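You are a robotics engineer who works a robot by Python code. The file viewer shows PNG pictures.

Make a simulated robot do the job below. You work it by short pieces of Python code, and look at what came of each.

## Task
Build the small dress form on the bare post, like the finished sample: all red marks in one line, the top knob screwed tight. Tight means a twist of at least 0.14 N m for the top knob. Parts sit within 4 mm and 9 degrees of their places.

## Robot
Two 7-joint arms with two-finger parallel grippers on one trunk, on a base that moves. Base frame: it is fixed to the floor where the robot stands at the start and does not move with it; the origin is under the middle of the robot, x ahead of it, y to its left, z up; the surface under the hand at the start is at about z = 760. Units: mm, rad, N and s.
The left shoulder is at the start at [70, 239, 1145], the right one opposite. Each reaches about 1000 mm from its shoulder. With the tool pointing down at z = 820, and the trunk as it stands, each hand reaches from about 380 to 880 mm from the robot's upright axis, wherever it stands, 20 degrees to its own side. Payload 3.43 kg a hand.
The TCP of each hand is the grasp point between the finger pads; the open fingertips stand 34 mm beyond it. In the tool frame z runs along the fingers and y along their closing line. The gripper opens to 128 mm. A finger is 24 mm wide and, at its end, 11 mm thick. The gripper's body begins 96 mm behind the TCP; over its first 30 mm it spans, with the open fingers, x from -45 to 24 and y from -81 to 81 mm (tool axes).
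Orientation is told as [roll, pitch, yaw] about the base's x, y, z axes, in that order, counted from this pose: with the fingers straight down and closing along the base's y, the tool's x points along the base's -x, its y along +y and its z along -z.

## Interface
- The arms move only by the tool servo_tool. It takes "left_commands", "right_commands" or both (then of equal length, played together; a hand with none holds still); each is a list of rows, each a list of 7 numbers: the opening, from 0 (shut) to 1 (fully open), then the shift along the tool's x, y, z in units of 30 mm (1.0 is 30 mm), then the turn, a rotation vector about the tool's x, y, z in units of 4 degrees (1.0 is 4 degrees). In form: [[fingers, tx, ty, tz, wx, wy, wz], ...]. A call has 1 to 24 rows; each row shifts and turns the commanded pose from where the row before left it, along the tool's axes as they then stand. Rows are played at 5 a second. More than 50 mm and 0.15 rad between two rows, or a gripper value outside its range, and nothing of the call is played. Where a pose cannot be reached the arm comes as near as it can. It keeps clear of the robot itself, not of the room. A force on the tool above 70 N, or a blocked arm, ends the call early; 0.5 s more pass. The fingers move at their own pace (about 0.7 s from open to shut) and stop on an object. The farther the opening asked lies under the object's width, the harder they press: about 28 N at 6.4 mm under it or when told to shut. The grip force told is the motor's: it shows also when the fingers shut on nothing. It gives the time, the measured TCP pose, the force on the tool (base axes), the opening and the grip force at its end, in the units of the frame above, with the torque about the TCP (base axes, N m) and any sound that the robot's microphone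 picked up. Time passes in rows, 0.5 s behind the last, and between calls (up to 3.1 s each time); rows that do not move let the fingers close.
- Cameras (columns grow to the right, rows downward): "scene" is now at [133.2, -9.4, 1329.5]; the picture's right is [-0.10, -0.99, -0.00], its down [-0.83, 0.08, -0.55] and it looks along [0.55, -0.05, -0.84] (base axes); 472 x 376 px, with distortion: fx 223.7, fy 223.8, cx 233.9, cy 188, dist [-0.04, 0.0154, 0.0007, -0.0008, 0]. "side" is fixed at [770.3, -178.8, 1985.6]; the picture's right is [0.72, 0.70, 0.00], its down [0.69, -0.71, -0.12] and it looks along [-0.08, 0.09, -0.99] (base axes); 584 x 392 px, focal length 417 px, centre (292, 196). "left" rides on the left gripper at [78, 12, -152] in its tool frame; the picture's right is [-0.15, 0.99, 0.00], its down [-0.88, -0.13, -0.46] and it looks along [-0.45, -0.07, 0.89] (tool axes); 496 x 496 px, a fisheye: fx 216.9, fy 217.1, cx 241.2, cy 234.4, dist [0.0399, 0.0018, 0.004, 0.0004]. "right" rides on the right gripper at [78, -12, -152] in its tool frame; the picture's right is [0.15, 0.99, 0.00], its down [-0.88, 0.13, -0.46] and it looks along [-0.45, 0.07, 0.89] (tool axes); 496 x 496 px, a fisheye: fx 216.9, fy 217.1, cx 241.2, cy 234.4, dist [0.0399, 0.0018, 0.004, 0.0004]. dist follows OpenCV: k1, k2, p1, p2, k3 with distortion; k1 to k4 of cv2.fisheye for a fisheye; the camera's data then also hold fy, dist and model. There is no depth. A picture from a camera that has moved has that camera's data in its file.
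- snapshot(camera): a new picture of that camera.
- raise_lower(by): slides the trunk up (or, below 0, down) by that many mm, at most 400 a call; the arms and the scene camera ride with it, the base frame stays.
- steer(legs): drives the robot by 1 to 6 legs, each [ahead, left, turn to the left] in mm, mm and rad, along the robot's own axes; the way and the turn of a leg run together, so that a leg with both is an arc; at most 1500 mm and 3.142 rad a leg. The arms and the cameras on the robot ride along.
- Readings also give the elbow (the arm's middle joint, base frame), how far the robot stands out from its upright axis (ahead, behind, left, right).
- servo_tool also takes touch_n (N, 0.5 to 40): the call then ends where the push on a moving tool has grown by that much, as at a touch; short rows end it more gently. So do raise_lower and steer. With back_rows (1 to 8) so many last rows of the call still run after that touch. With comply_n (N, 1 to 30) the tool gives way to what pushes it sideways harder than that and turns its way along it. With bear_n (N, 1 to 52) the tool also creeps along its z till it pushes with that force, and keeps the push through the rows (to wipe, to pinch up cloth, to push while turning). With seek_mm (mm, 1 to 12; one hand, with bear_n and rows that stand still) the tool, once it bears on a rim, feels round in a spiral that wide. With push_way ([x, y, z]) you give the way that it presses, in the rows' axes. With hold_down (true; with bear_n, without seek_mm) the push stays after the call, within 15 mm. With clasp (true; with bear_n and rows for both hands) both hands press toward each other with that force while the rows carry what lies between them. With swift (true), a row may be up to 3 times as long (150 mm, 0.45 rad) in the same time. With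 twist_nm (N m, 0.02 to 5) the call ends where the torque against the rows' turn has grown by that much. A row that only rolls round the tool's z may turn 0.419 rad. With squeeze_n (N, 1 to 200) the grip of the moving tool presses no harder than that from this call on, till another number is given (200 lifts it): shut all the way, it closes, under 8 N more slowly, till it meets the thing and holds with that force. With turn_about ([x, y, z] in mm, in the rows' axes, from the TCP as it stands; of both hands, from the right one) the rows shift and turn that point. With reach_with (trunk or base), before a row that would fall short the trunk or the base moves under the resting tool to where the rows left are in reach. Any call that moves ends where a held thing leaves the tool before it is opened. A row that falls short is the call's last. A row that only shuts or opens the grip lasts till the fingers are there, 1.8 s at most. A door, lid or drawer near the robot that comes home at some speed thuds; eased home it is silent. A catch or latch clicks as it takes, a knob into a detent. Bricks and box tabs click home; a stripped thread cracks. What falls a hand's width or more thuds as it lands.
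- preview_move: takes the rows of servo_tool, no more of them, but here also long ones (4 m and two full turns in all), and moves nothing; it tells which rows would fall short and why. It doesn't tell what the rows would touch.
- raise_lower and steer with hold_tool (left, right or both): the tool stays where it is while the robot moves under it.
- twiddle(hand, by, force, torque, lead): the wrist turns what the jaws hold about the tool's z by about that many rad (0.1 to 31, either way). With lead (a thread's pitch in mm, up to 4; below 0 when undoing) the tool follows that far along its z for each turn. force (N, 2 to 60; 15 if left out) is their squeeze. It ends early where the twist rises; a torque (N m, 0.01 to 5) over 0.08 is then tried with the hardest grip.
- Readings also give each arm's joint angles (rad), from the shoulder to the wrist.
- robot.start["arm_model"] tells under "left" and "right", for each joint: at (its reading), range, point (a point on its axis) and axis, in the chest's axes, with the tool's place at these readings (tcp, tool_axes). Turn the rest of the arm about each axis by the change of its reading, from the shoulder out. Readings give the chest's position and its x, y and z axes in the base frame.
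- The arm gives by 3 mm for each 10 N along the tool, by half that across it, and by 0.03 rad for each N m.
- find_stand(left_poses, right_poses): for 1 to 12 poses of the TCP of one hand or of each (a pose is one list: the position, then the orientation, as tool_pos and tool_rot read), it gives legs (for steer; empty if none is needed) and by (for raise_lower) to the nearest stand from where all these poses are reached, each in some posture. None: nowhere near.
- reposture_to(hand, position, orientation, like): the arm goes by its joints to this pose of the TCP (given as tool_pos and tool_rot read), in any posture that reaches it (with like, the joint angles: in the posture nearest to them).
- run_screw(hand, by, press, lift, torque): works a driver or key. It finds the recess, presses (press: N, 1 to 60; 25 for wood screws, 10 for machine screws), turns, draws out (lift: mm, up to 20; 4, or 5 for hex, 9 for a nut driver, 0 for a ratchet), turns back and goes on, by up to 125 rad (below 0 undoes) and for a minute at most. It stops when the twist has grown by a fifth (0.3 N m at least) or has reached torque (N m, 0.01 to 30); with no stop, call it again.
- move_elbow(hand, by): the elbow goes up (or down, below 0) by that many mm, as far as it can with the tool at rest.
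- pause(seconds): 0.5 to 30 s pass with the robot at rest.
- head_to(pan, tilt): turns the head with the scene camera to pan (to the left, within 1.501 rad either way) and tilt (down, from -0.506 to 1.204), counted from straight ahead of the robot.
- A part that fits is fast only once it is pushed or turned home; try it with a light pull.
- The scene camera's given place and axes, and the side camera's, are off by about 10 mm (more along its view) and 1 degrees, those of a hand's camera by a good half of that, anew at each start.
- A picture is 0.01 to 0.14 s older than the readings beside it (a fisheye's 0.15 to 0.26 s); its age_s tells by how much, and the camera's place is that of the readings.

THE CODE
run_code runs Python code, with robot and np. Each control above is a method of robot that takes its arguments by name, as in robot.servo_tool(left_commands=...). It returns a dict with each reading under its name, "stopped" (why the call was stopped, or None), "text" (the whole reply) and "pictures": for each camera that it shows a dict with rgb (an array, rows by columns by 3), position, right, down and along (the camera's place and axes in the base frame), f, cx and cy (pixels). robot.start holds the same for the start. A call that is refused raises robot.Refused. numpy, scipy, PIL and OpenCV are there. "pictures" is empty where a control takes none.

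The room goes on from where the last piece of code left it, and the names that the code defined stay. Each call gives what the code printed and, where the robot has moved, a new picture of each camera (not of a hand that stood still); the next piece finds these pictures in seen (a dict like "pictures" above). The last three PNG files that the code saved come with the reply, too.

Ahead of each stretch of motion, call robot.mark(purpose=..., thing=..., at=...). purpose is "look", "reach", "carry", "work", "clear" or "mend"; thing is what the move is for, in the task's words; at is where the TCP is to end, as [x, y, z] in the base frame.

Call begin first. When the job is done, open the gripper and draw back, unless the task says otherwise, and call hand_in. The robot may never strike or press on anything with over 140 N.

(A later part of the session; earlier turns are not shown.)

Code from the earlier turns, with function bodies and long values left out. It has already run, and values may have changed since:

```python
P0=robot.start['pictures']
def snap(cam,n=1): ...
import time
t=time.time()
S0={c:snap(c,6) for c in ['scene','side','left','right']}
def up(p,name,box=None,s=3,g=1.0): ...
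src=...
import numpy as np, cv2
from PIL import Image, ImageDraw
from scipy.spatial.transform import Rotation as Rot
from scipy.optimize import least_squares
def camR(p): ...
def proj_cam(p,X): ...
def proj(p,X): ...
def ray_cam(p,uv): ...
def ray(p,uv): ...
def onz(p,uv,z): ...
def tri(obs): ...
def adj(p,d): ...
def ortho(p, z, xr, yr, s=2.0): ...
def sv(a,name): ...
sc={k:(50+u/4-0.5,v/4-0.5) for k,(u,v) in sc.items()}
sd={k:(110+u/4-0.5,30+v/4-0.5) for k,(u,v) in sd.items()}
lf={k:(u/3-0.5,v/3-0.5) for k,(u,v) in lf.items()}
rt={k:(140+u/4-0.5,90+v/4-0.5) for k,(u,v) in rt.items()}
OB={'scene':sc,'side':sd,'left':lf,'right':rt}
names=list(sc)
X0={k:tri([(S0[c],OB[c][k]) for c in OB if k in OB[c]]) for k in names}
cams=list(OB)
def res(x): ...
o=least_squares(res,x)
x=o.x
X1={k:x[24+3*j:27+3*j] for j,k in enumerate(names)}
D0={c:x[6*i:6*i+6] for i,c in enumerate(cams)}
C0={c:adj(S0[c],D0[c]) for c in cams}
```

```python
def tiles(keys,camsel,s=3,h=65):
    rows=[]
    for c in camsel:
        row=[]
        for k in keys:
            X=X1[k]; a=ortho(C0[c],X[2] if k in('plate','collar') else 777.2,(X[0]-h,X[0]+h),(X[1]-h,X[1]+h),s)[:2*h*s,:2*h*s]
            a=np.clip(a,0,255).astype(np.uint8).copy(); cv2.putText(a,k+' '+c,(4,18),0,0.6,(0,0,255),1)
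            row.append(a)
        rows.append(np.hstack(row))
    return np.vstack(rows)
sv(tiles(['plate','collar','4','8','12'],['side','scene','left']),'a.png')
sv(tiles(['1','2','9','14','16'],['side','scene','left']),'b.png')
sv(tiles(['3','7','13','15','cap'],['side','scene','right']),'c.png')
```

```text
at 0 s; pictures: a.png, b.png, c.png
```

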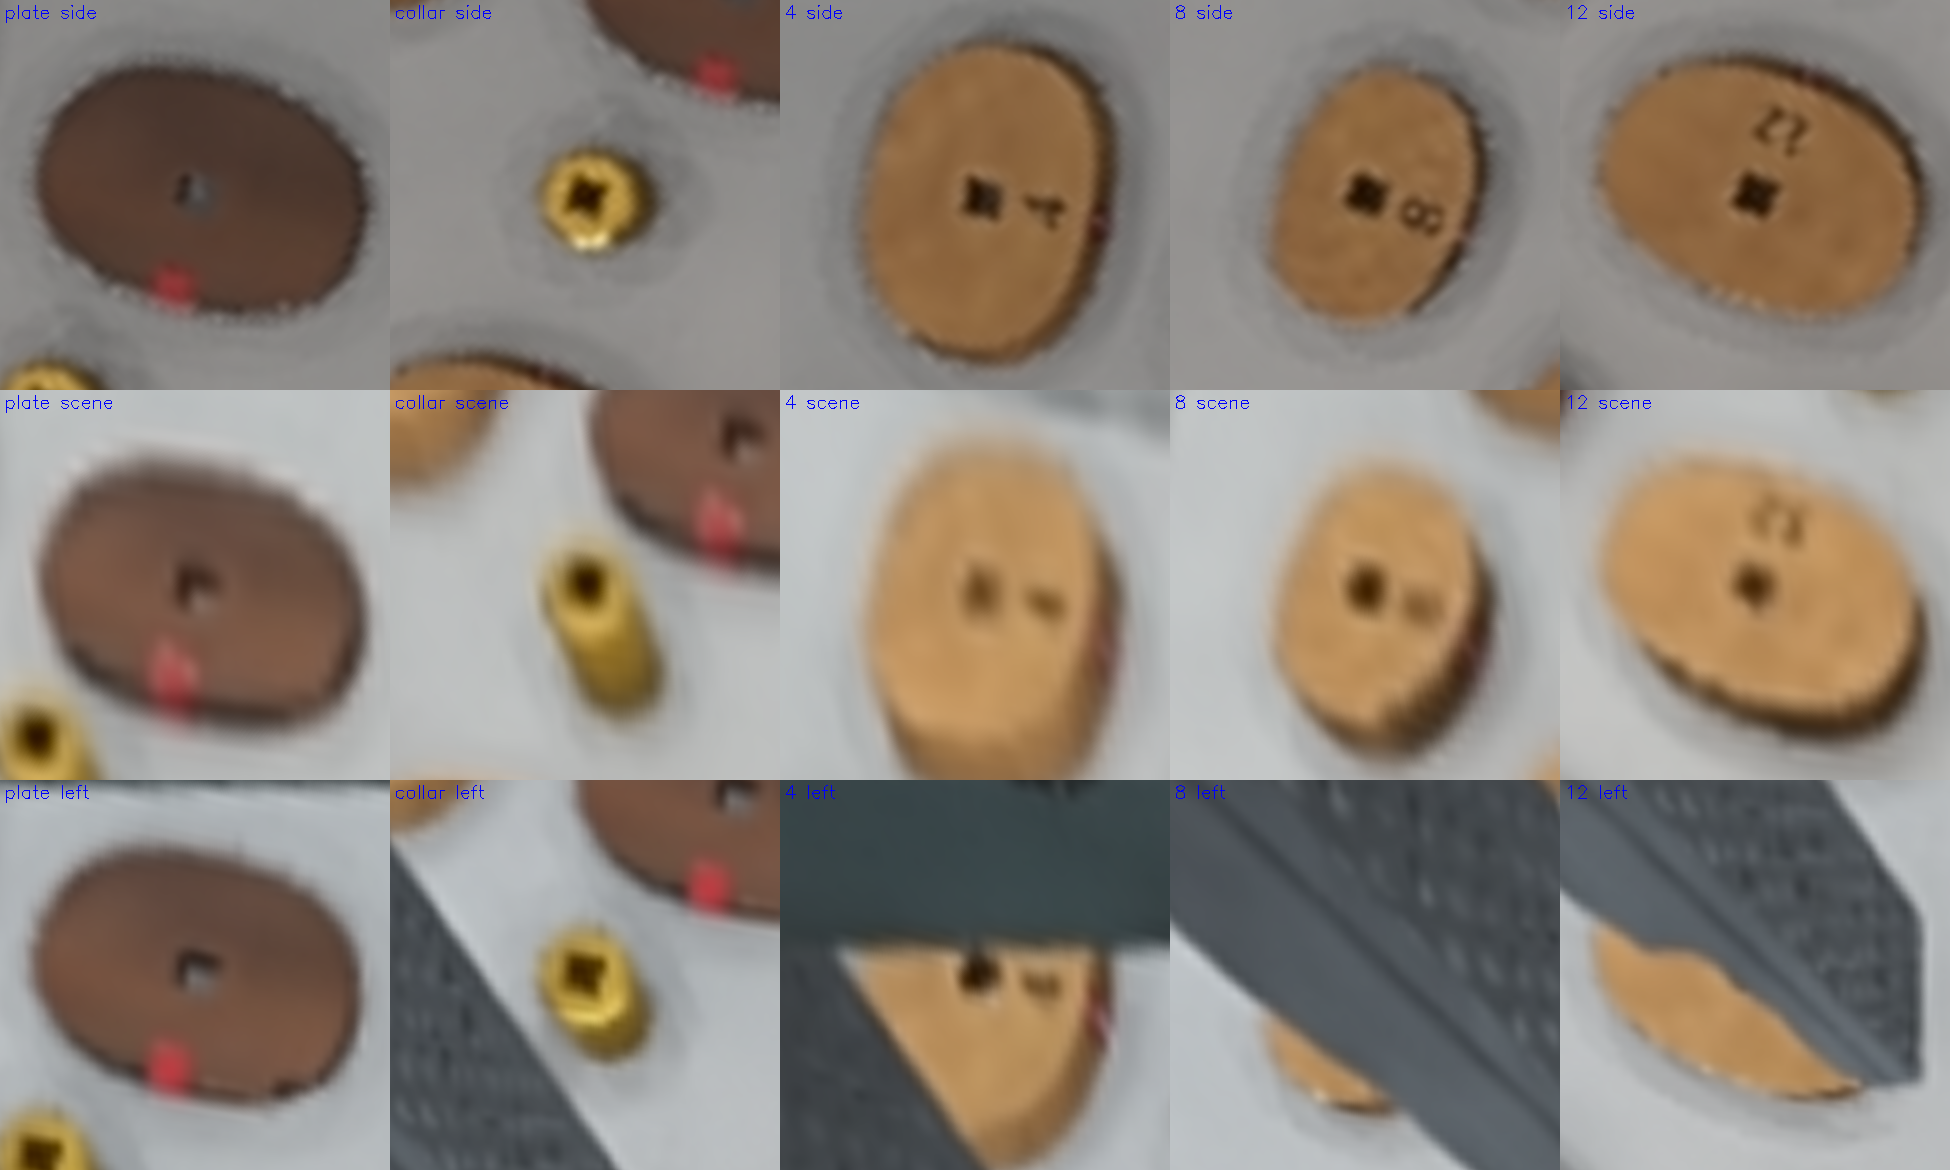

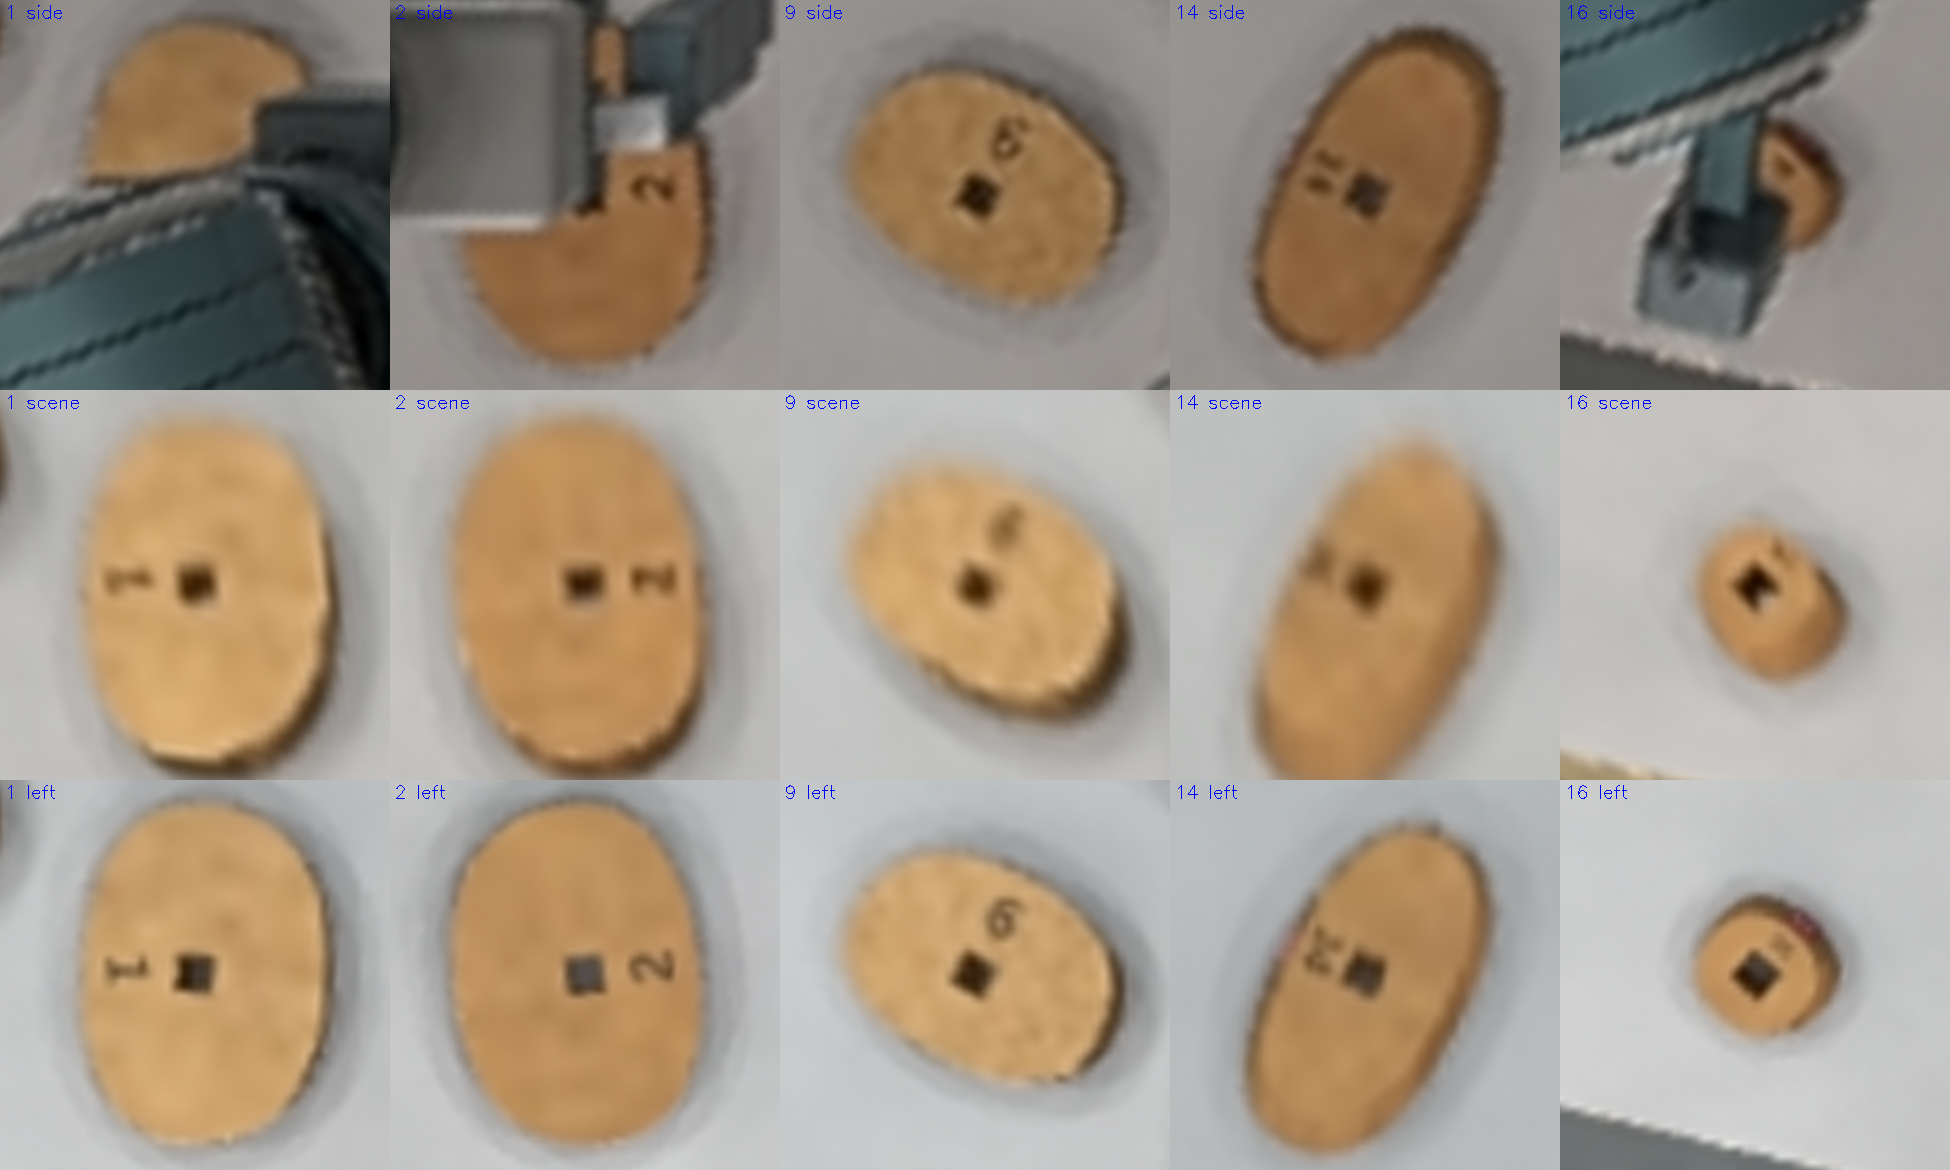

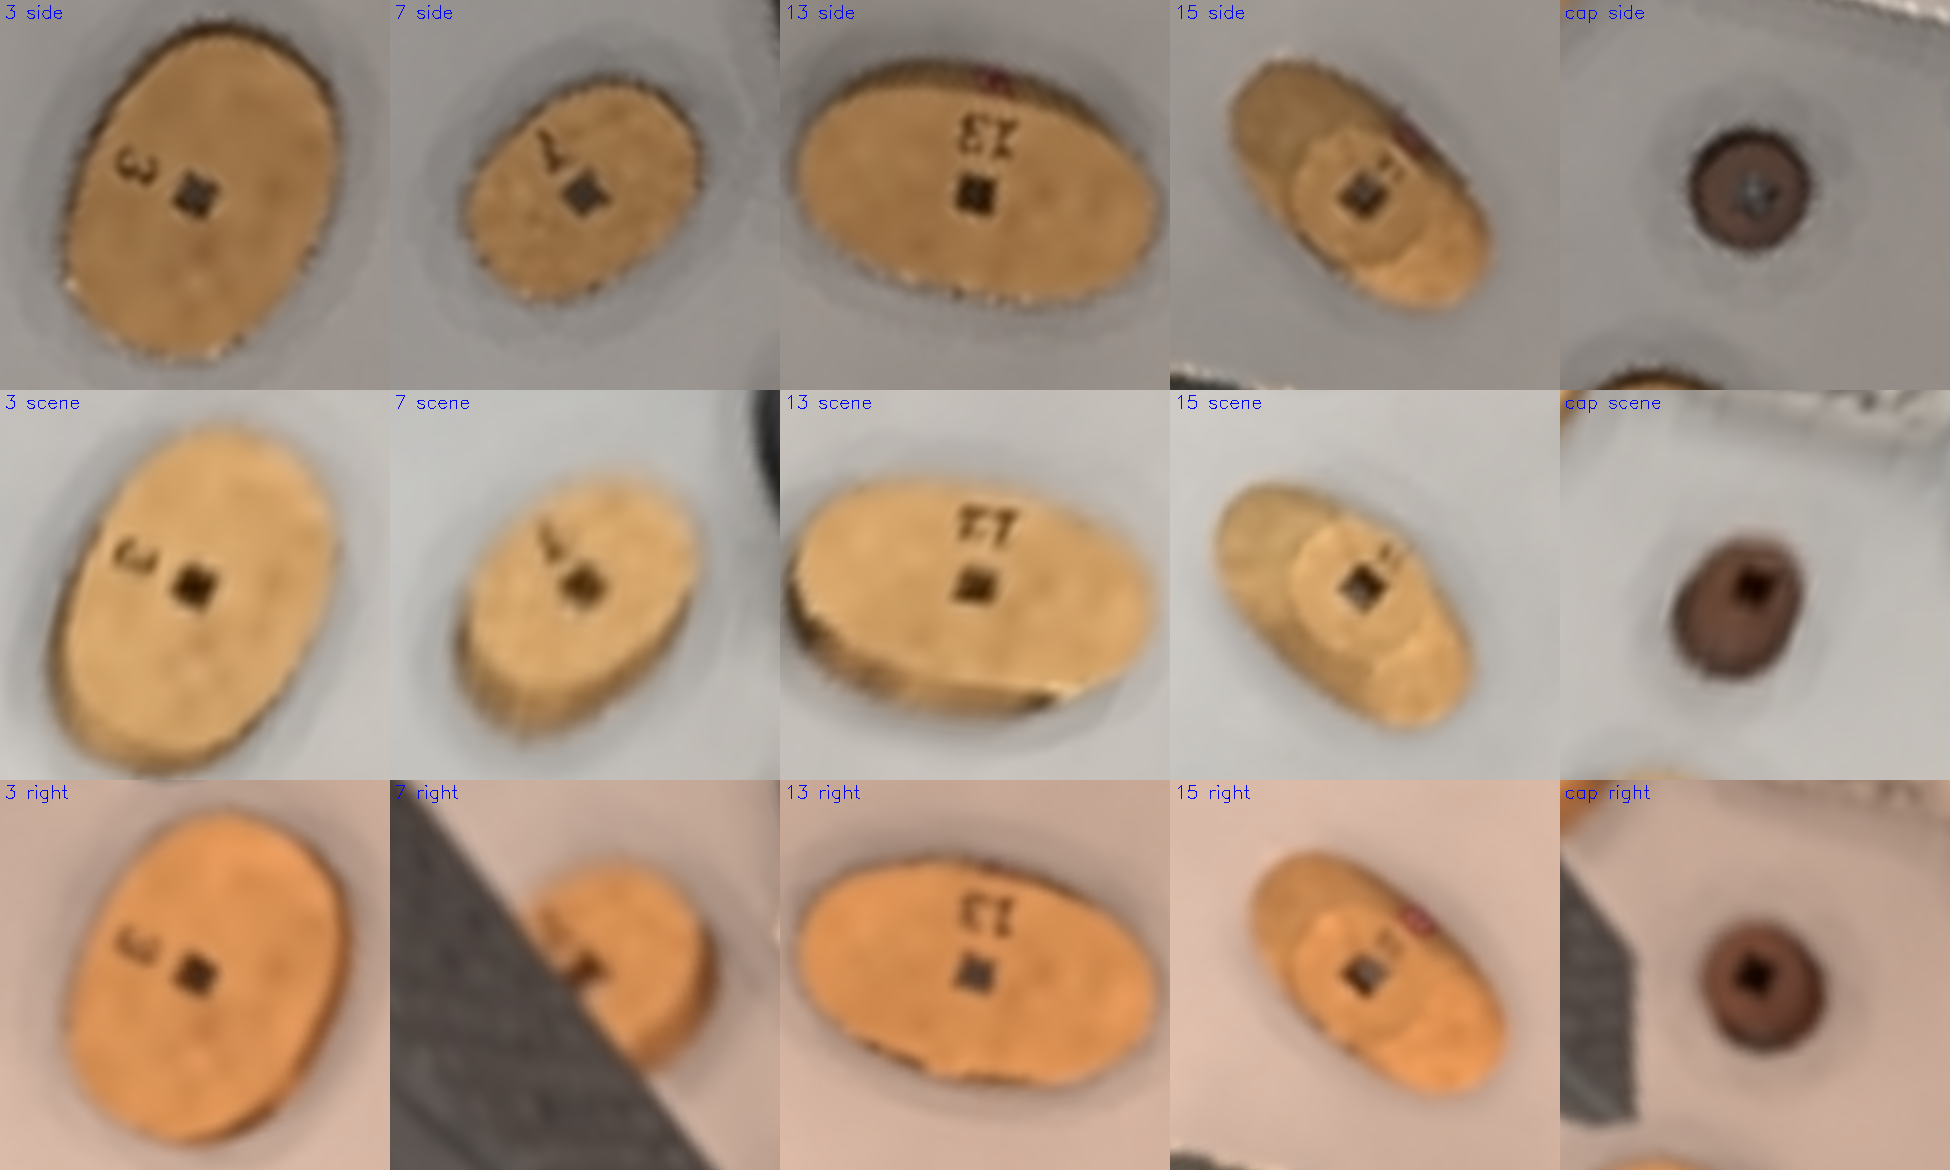

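```python
sv(tiles(['5','6','10','11'],['side','scene','left','right']),'a.png')
def vplane(p,c,half,zr,s=4):
    # view on the vertical plane through c that faces the camera
    o=np.array(p['position']); n=np.array([c[0]-o[0],c[1]-o[1],0.]); n/=np.linalg.norm(n); e=np.array([n[1],-n[0],0])
    us=np.arange(-half,half,1/s); zs=np.arange(zr[1],zr[0],-1/s)
    Z,U=np.meshgrid(zs,us,indexing='ij'); P=np.array([c[0],c[1],0])+U.reshape(-1,1)*e+Z.reshape(-1,1)*np.array([0,0,1])
    uv=proj(p,P).astype(np.float32)
    a=cv2.remap(np.asarray(p['rgb']).astype(np.float32),uv[:,0].reshape(Z.shape),uv[:,1].reshape(Z.shape),cv2.INTER_CUBIC)
    a=np.clip(a,0,255).astype(np.uint8).copy()
    for z in range(int(np.ceil(zr[0]/10)*10),int(zr[1]),10):
        y=int((zr[1]-z)*s); cv2.line(a,(0,y),(8,y),(255,0,0),1); cv2.putText(a,str(z),(10,y+4),0,0.4,(0,0,255),1)
    return a
post=np.array([476.8,-67.2])
sam=tri([(C0['scene'],(270+590/8,5+105/8)),(C0['side'],(110+468/4,30+1020/4))]); print(sam)
sv(np.hstack([vplane(C0[c],post,30,(750,1130)) for c in ['scene','left','right']]+[vplane(C0[c],sam,75,(750,1130)) for c in ['scene','left']]),'b.png')
sv(np.hstack([ortho(C0[c],768,(post[0]-80,post[0]+80),(post[1]-80,post[1]+80),3)[:480,:480] for c in cams]),'c.png')
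```

```text
[ 722.33318471 -332.02279186 1097.97328724]
at 0 s; pictures: a.png, b.png, c.png
```

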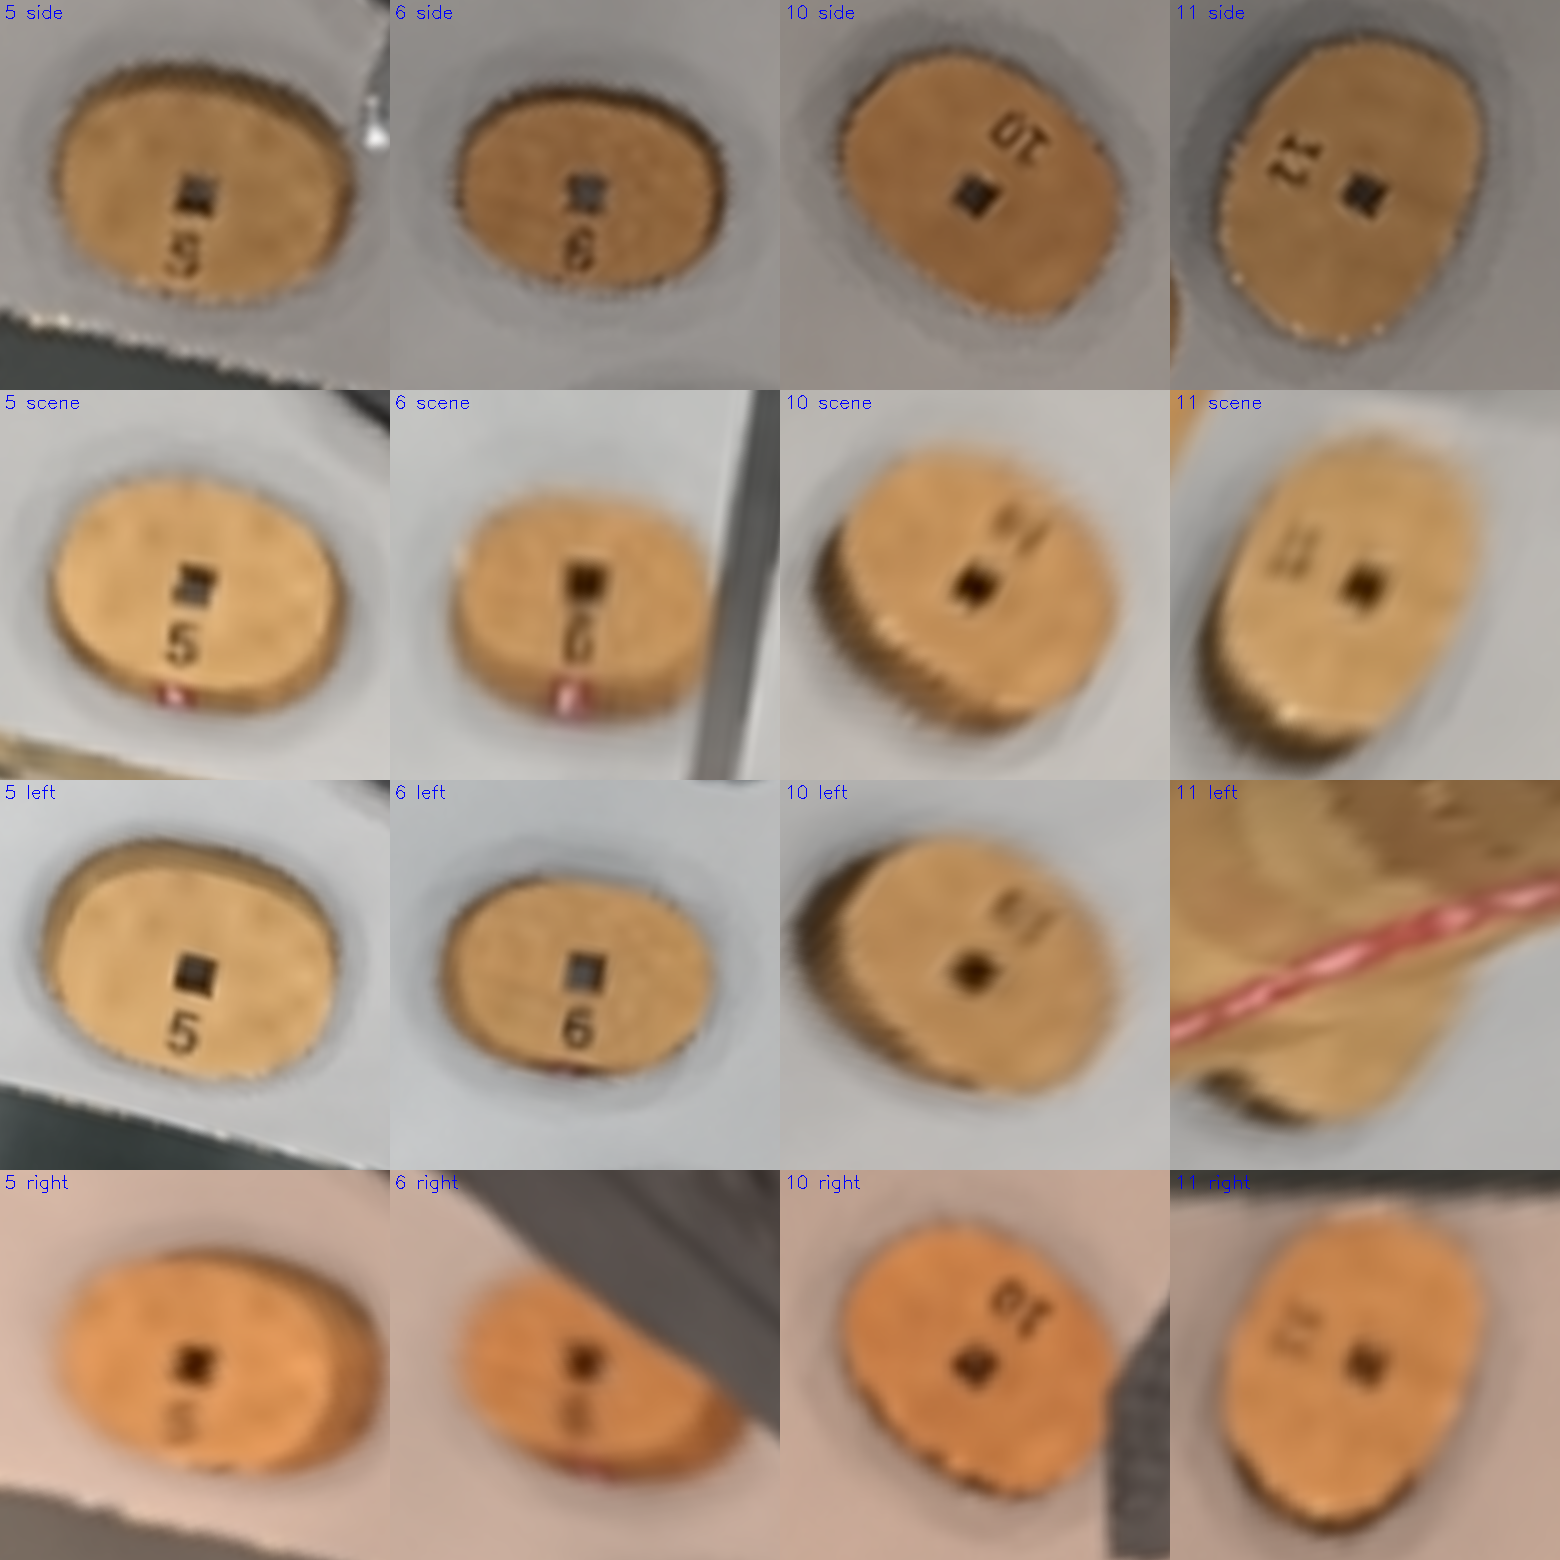

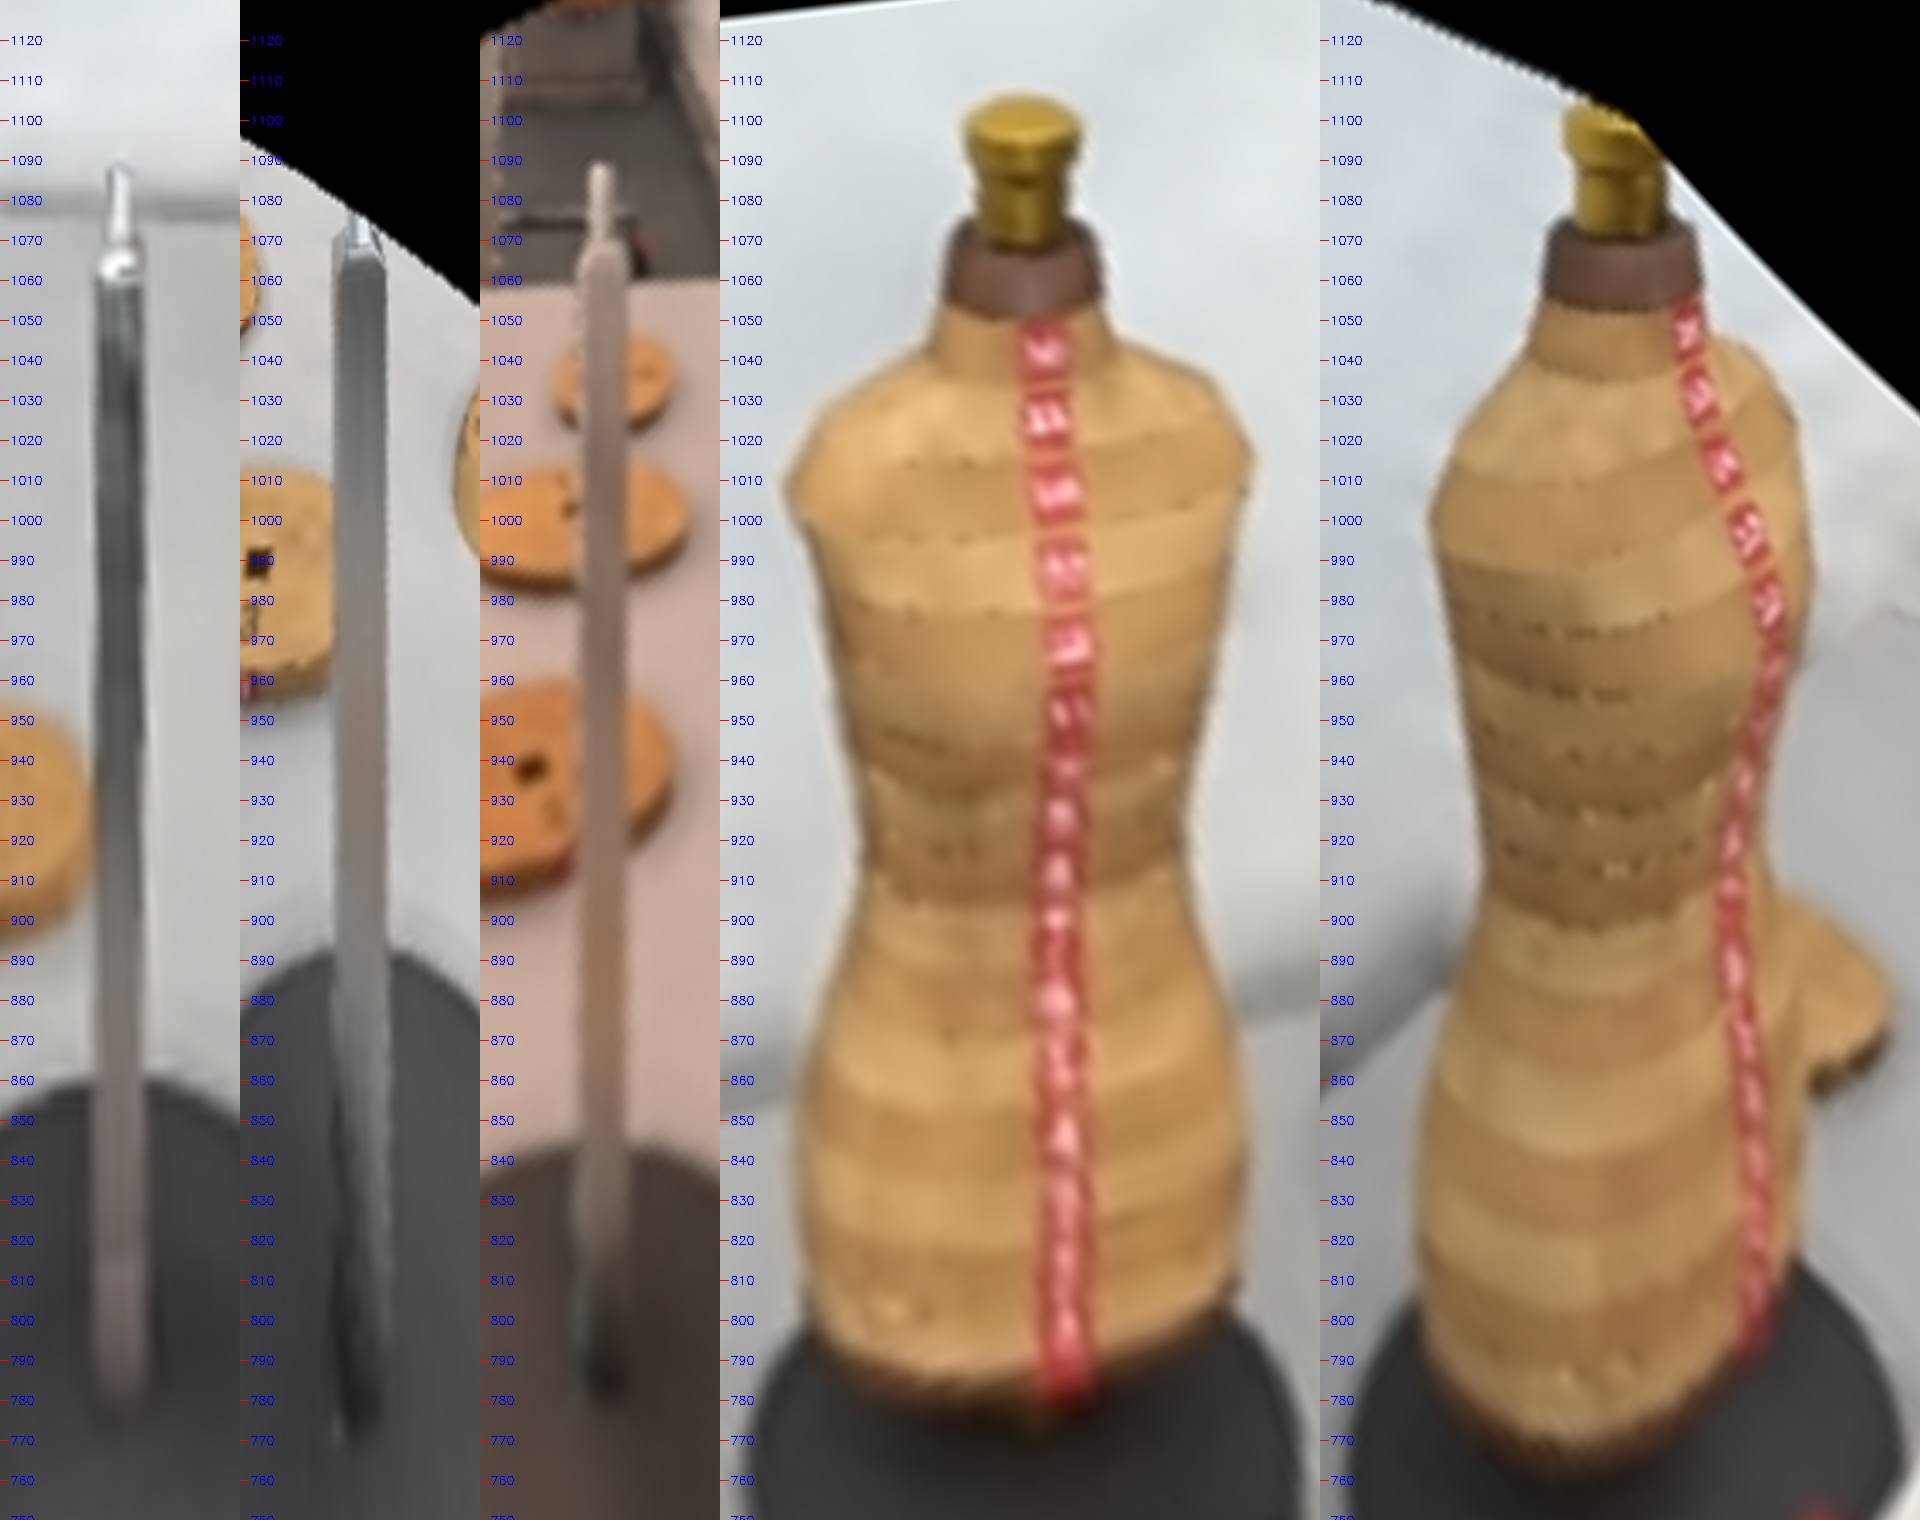

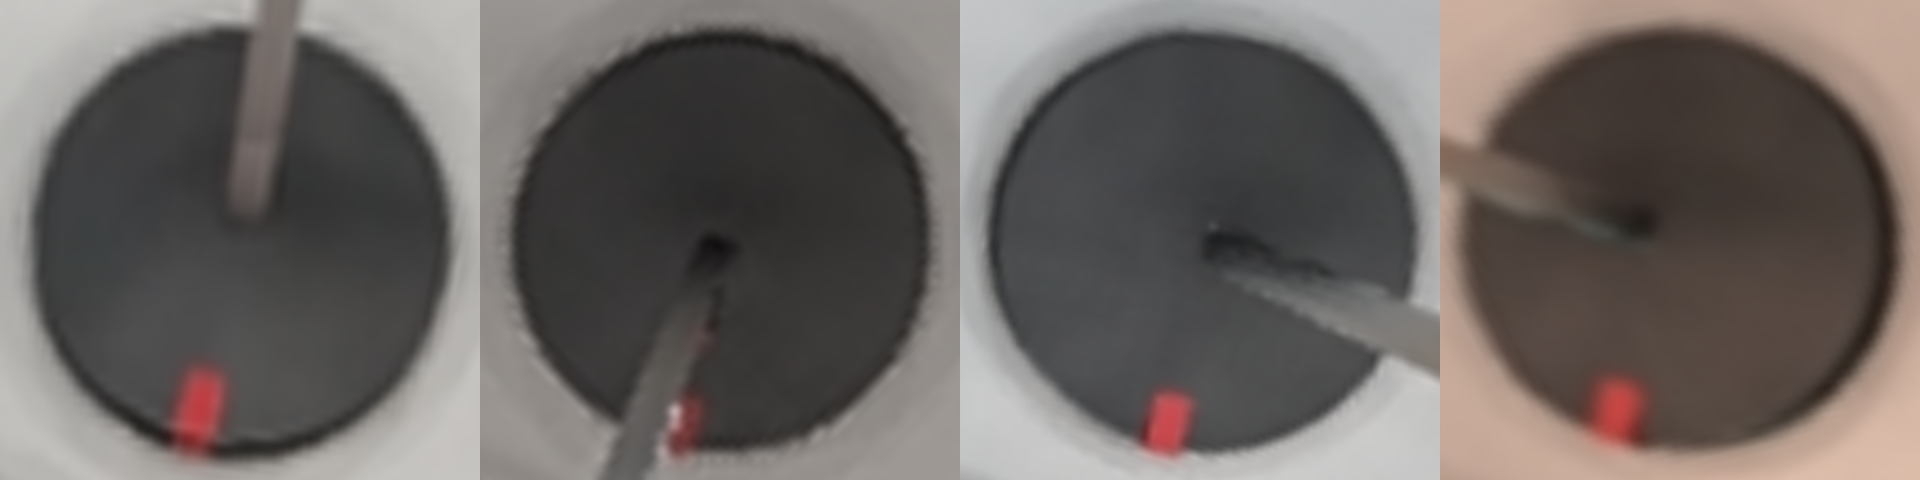

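```python
src2 = r'''
R0=np.diag([-1.,1,-1])
def Rrpy(r): return Rot.from_euler('xyz',r).as_matrix()@R0
def rpy(R): return Rot.from_matrix(R@R0.T).as_euler('xyz')
def G(psi,t):
    # psi: heading of the tool's x (camera side), deg; t: lean, deg (below 0: hand leans away from the camera side)
    p,t=np.radians([psi,t]); h=np.array([np.cos(p),np.sin(p),0]); up=np.array([0,0,1.])
    z=-np.sin(t)*h-np.cos(t)*up; x=np.cos(t)*h-np.sin(t)*up
    return np.c_[x,np.cross(z,x),z]
def rod(a,th):
    K=np.array([[0,-a[2],a[1]],[a[2],0,-a[0]],[-a[1],a[0],0]]); return np.eye(3)+np.sin(th)*K+(1-np.cos(th))*K@K
class Arm:
    def __init__(s,m):
        s.q0=np.array(m['at']); s.rg=np.array(m['range']); s.p=np.array(m['point']); s.a=np.array(m['axis']); s.a/=np.linalg.norm(s.a,axis=1)[:,None]
        s.t=np.array(m['tcp']); R=np.array(m['tool_axes']).T; u,_,vt=np.linalg.svd(R); s.R=u@vt
    def fk(s,q,cp,cR):
        R=cR.copy(); t=np.array(cp,float); P=[];A=[]
        for i in range(7):
            P.append(R@s.p[i]+t); A.append(R@s.a[i]); Ri=rod(s.a[i],q[i]-s.q0[i]); t=t+R@(s.p[i]-Ri@s.p[i]); R=R@Ri
        return R@s.t+t,R@s.R,np.array(P),np.array(A)
    def ik(s,p,R,q,cp,cR,it=60,qn=None):
        q=np.array(q,float)
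        for k in range(it):
            t,Rt,P,A=s.fk(q,cp,cR); e=np.r_[(p-t)/250,Rot.from_matrix(R@Rt.T).as_rotvec()]
            if np.linalg.norm(e)<1e-4: break
            J=np.r_[np.cross(A,t-P).T/250,A.T]; w=np.ones(7)
            for _ in range(3):
                Jw=J*w; dq=w*(Jw.T@np.linalg.solve(Jw@Jw.T+1e-4*np.eye(6),e))
                bad=((q<=s.rg[:,0]+.021)&(dq<0))|((q>=s.rg[:,1]-.021)&(dq>0))
                if not bad.any(): break
                w[bad]=0
            m=np.abs(dq).max()
            if m>.3: dq*=.3/m
            q=np.clip(q+dq,s.rg[:,0]+.02,s.rg[:,1]-.02)
        return q,np.linalg.norm(e)
ARM={h:Arm(robot.start['arm_model'][h]) for h in('left','right')}
def rows_from(p,R,poses,gaps):
    rows=[]
    for (p2,R2),g in zip(poses,gaps):
        rows.append([float(np.clip(g/128,0,1))]+list(R.T@(np.array(p2)-p)/30)+list(np.degrees(Rot.from_matrix(R.T@R2).as_rotvec())/4)); p,R=np.array(p2,float),R2
    return [[float(v) for v in r] for r in rows]
'''
open('lib2.py','w').write(src2); exec(src2)
ST=robot.start
cp=np.array(ST['chest position']); cR=np.array(ST['chest axes']).T
for h in ARM:
    t,R,P,A=ARM[h].fk(ST[h+'_joint angles'],cp,cR); print(h,t.round(1),rpy(R).round(3),P.round(0).tolist())
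pl=np.array(ST['left_tool_pos']); Rl=Rrpy(ST['left_tool_rot'])
poses=[(np.array([750,230,950.]),G(250,-30)),(np.array([815,257,790.]),G(340,-45)),(np.array([750,230,950.]),G(300,-45)),(np.array([477,-67,1130.]),G(257.5,-45)),(np.array([477,-67,810.]),G(257.5,-45))]
r=robot.preview_move(left_commands=rows_from(pl,Rl,poses,[128]*5))
print({k:v for k,v in r.items() if k!='pictures'})
# finger outline in the hand cameras
out=[]
for h in('left','right'):
    p=C0[h]; tp=np.array(ST[h+'_tool_pos']); tR=Rrpy(ST[h+'_tool_rot']); s=4
    im=Image.fromarray(np.clip(p['rgb'],0,255).astype(np.uint8)).resize((496*s,496*s),Image.BICUBIC); d=ImageDraw.Draw(im)
    for sy in(-1,1):
        pts=np.array([[12,64*sy,-60],[12,64*sy,34],[-12,64*sy,34],[-12,64*sy,-60]]); uv=(proj(p,tp+pts@tR.T)+.5)*s
        d.line([tuple(x) for x in uv],fill=(255,0,0))
    out.append(np.array(im.crop((60*s,170*s,430*s,330*s))))
sv(np.vstack(out),'a.png')
up(S0['side'],'b.png',(0,160,160,270),9,0.7)
up(S0['side'],'c.png',(280,0,410,160),9,0.7)
```

```text
left [ 618.9   95.1 1065.6] [ 0.001 -0.002  0.   ] [[69.0, 163.0, 1144.0], [69.0, 239.0, 1144.0], [187.0, 290.0, 1154.0], [473.0, 379.0, 1188.0], [540.0, 296.0, 1226.0], [618.0, 95.0, 1302.0], [618.0, 95.0, 1247.0]]
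right [ 435.2 -411.2 1080.9] [-0.002 -0.003  0.003] [[69.0, -163.0, 1144.0], [69.0, -240.0, 1144.0], [85.0, -345.0, 1216.0], [153.0, -585.0, 1386.0], [257.0, -543.0, 1375.0], [434.0, -411.0, 1317.0], [435.0, -411.0, 1262.0]]
{'stopped': None, 'text': 'every row is in reach', 'every row is in reach': ''}
at 0 s; pictures: scene, side, a.png, b.png, c.png
```

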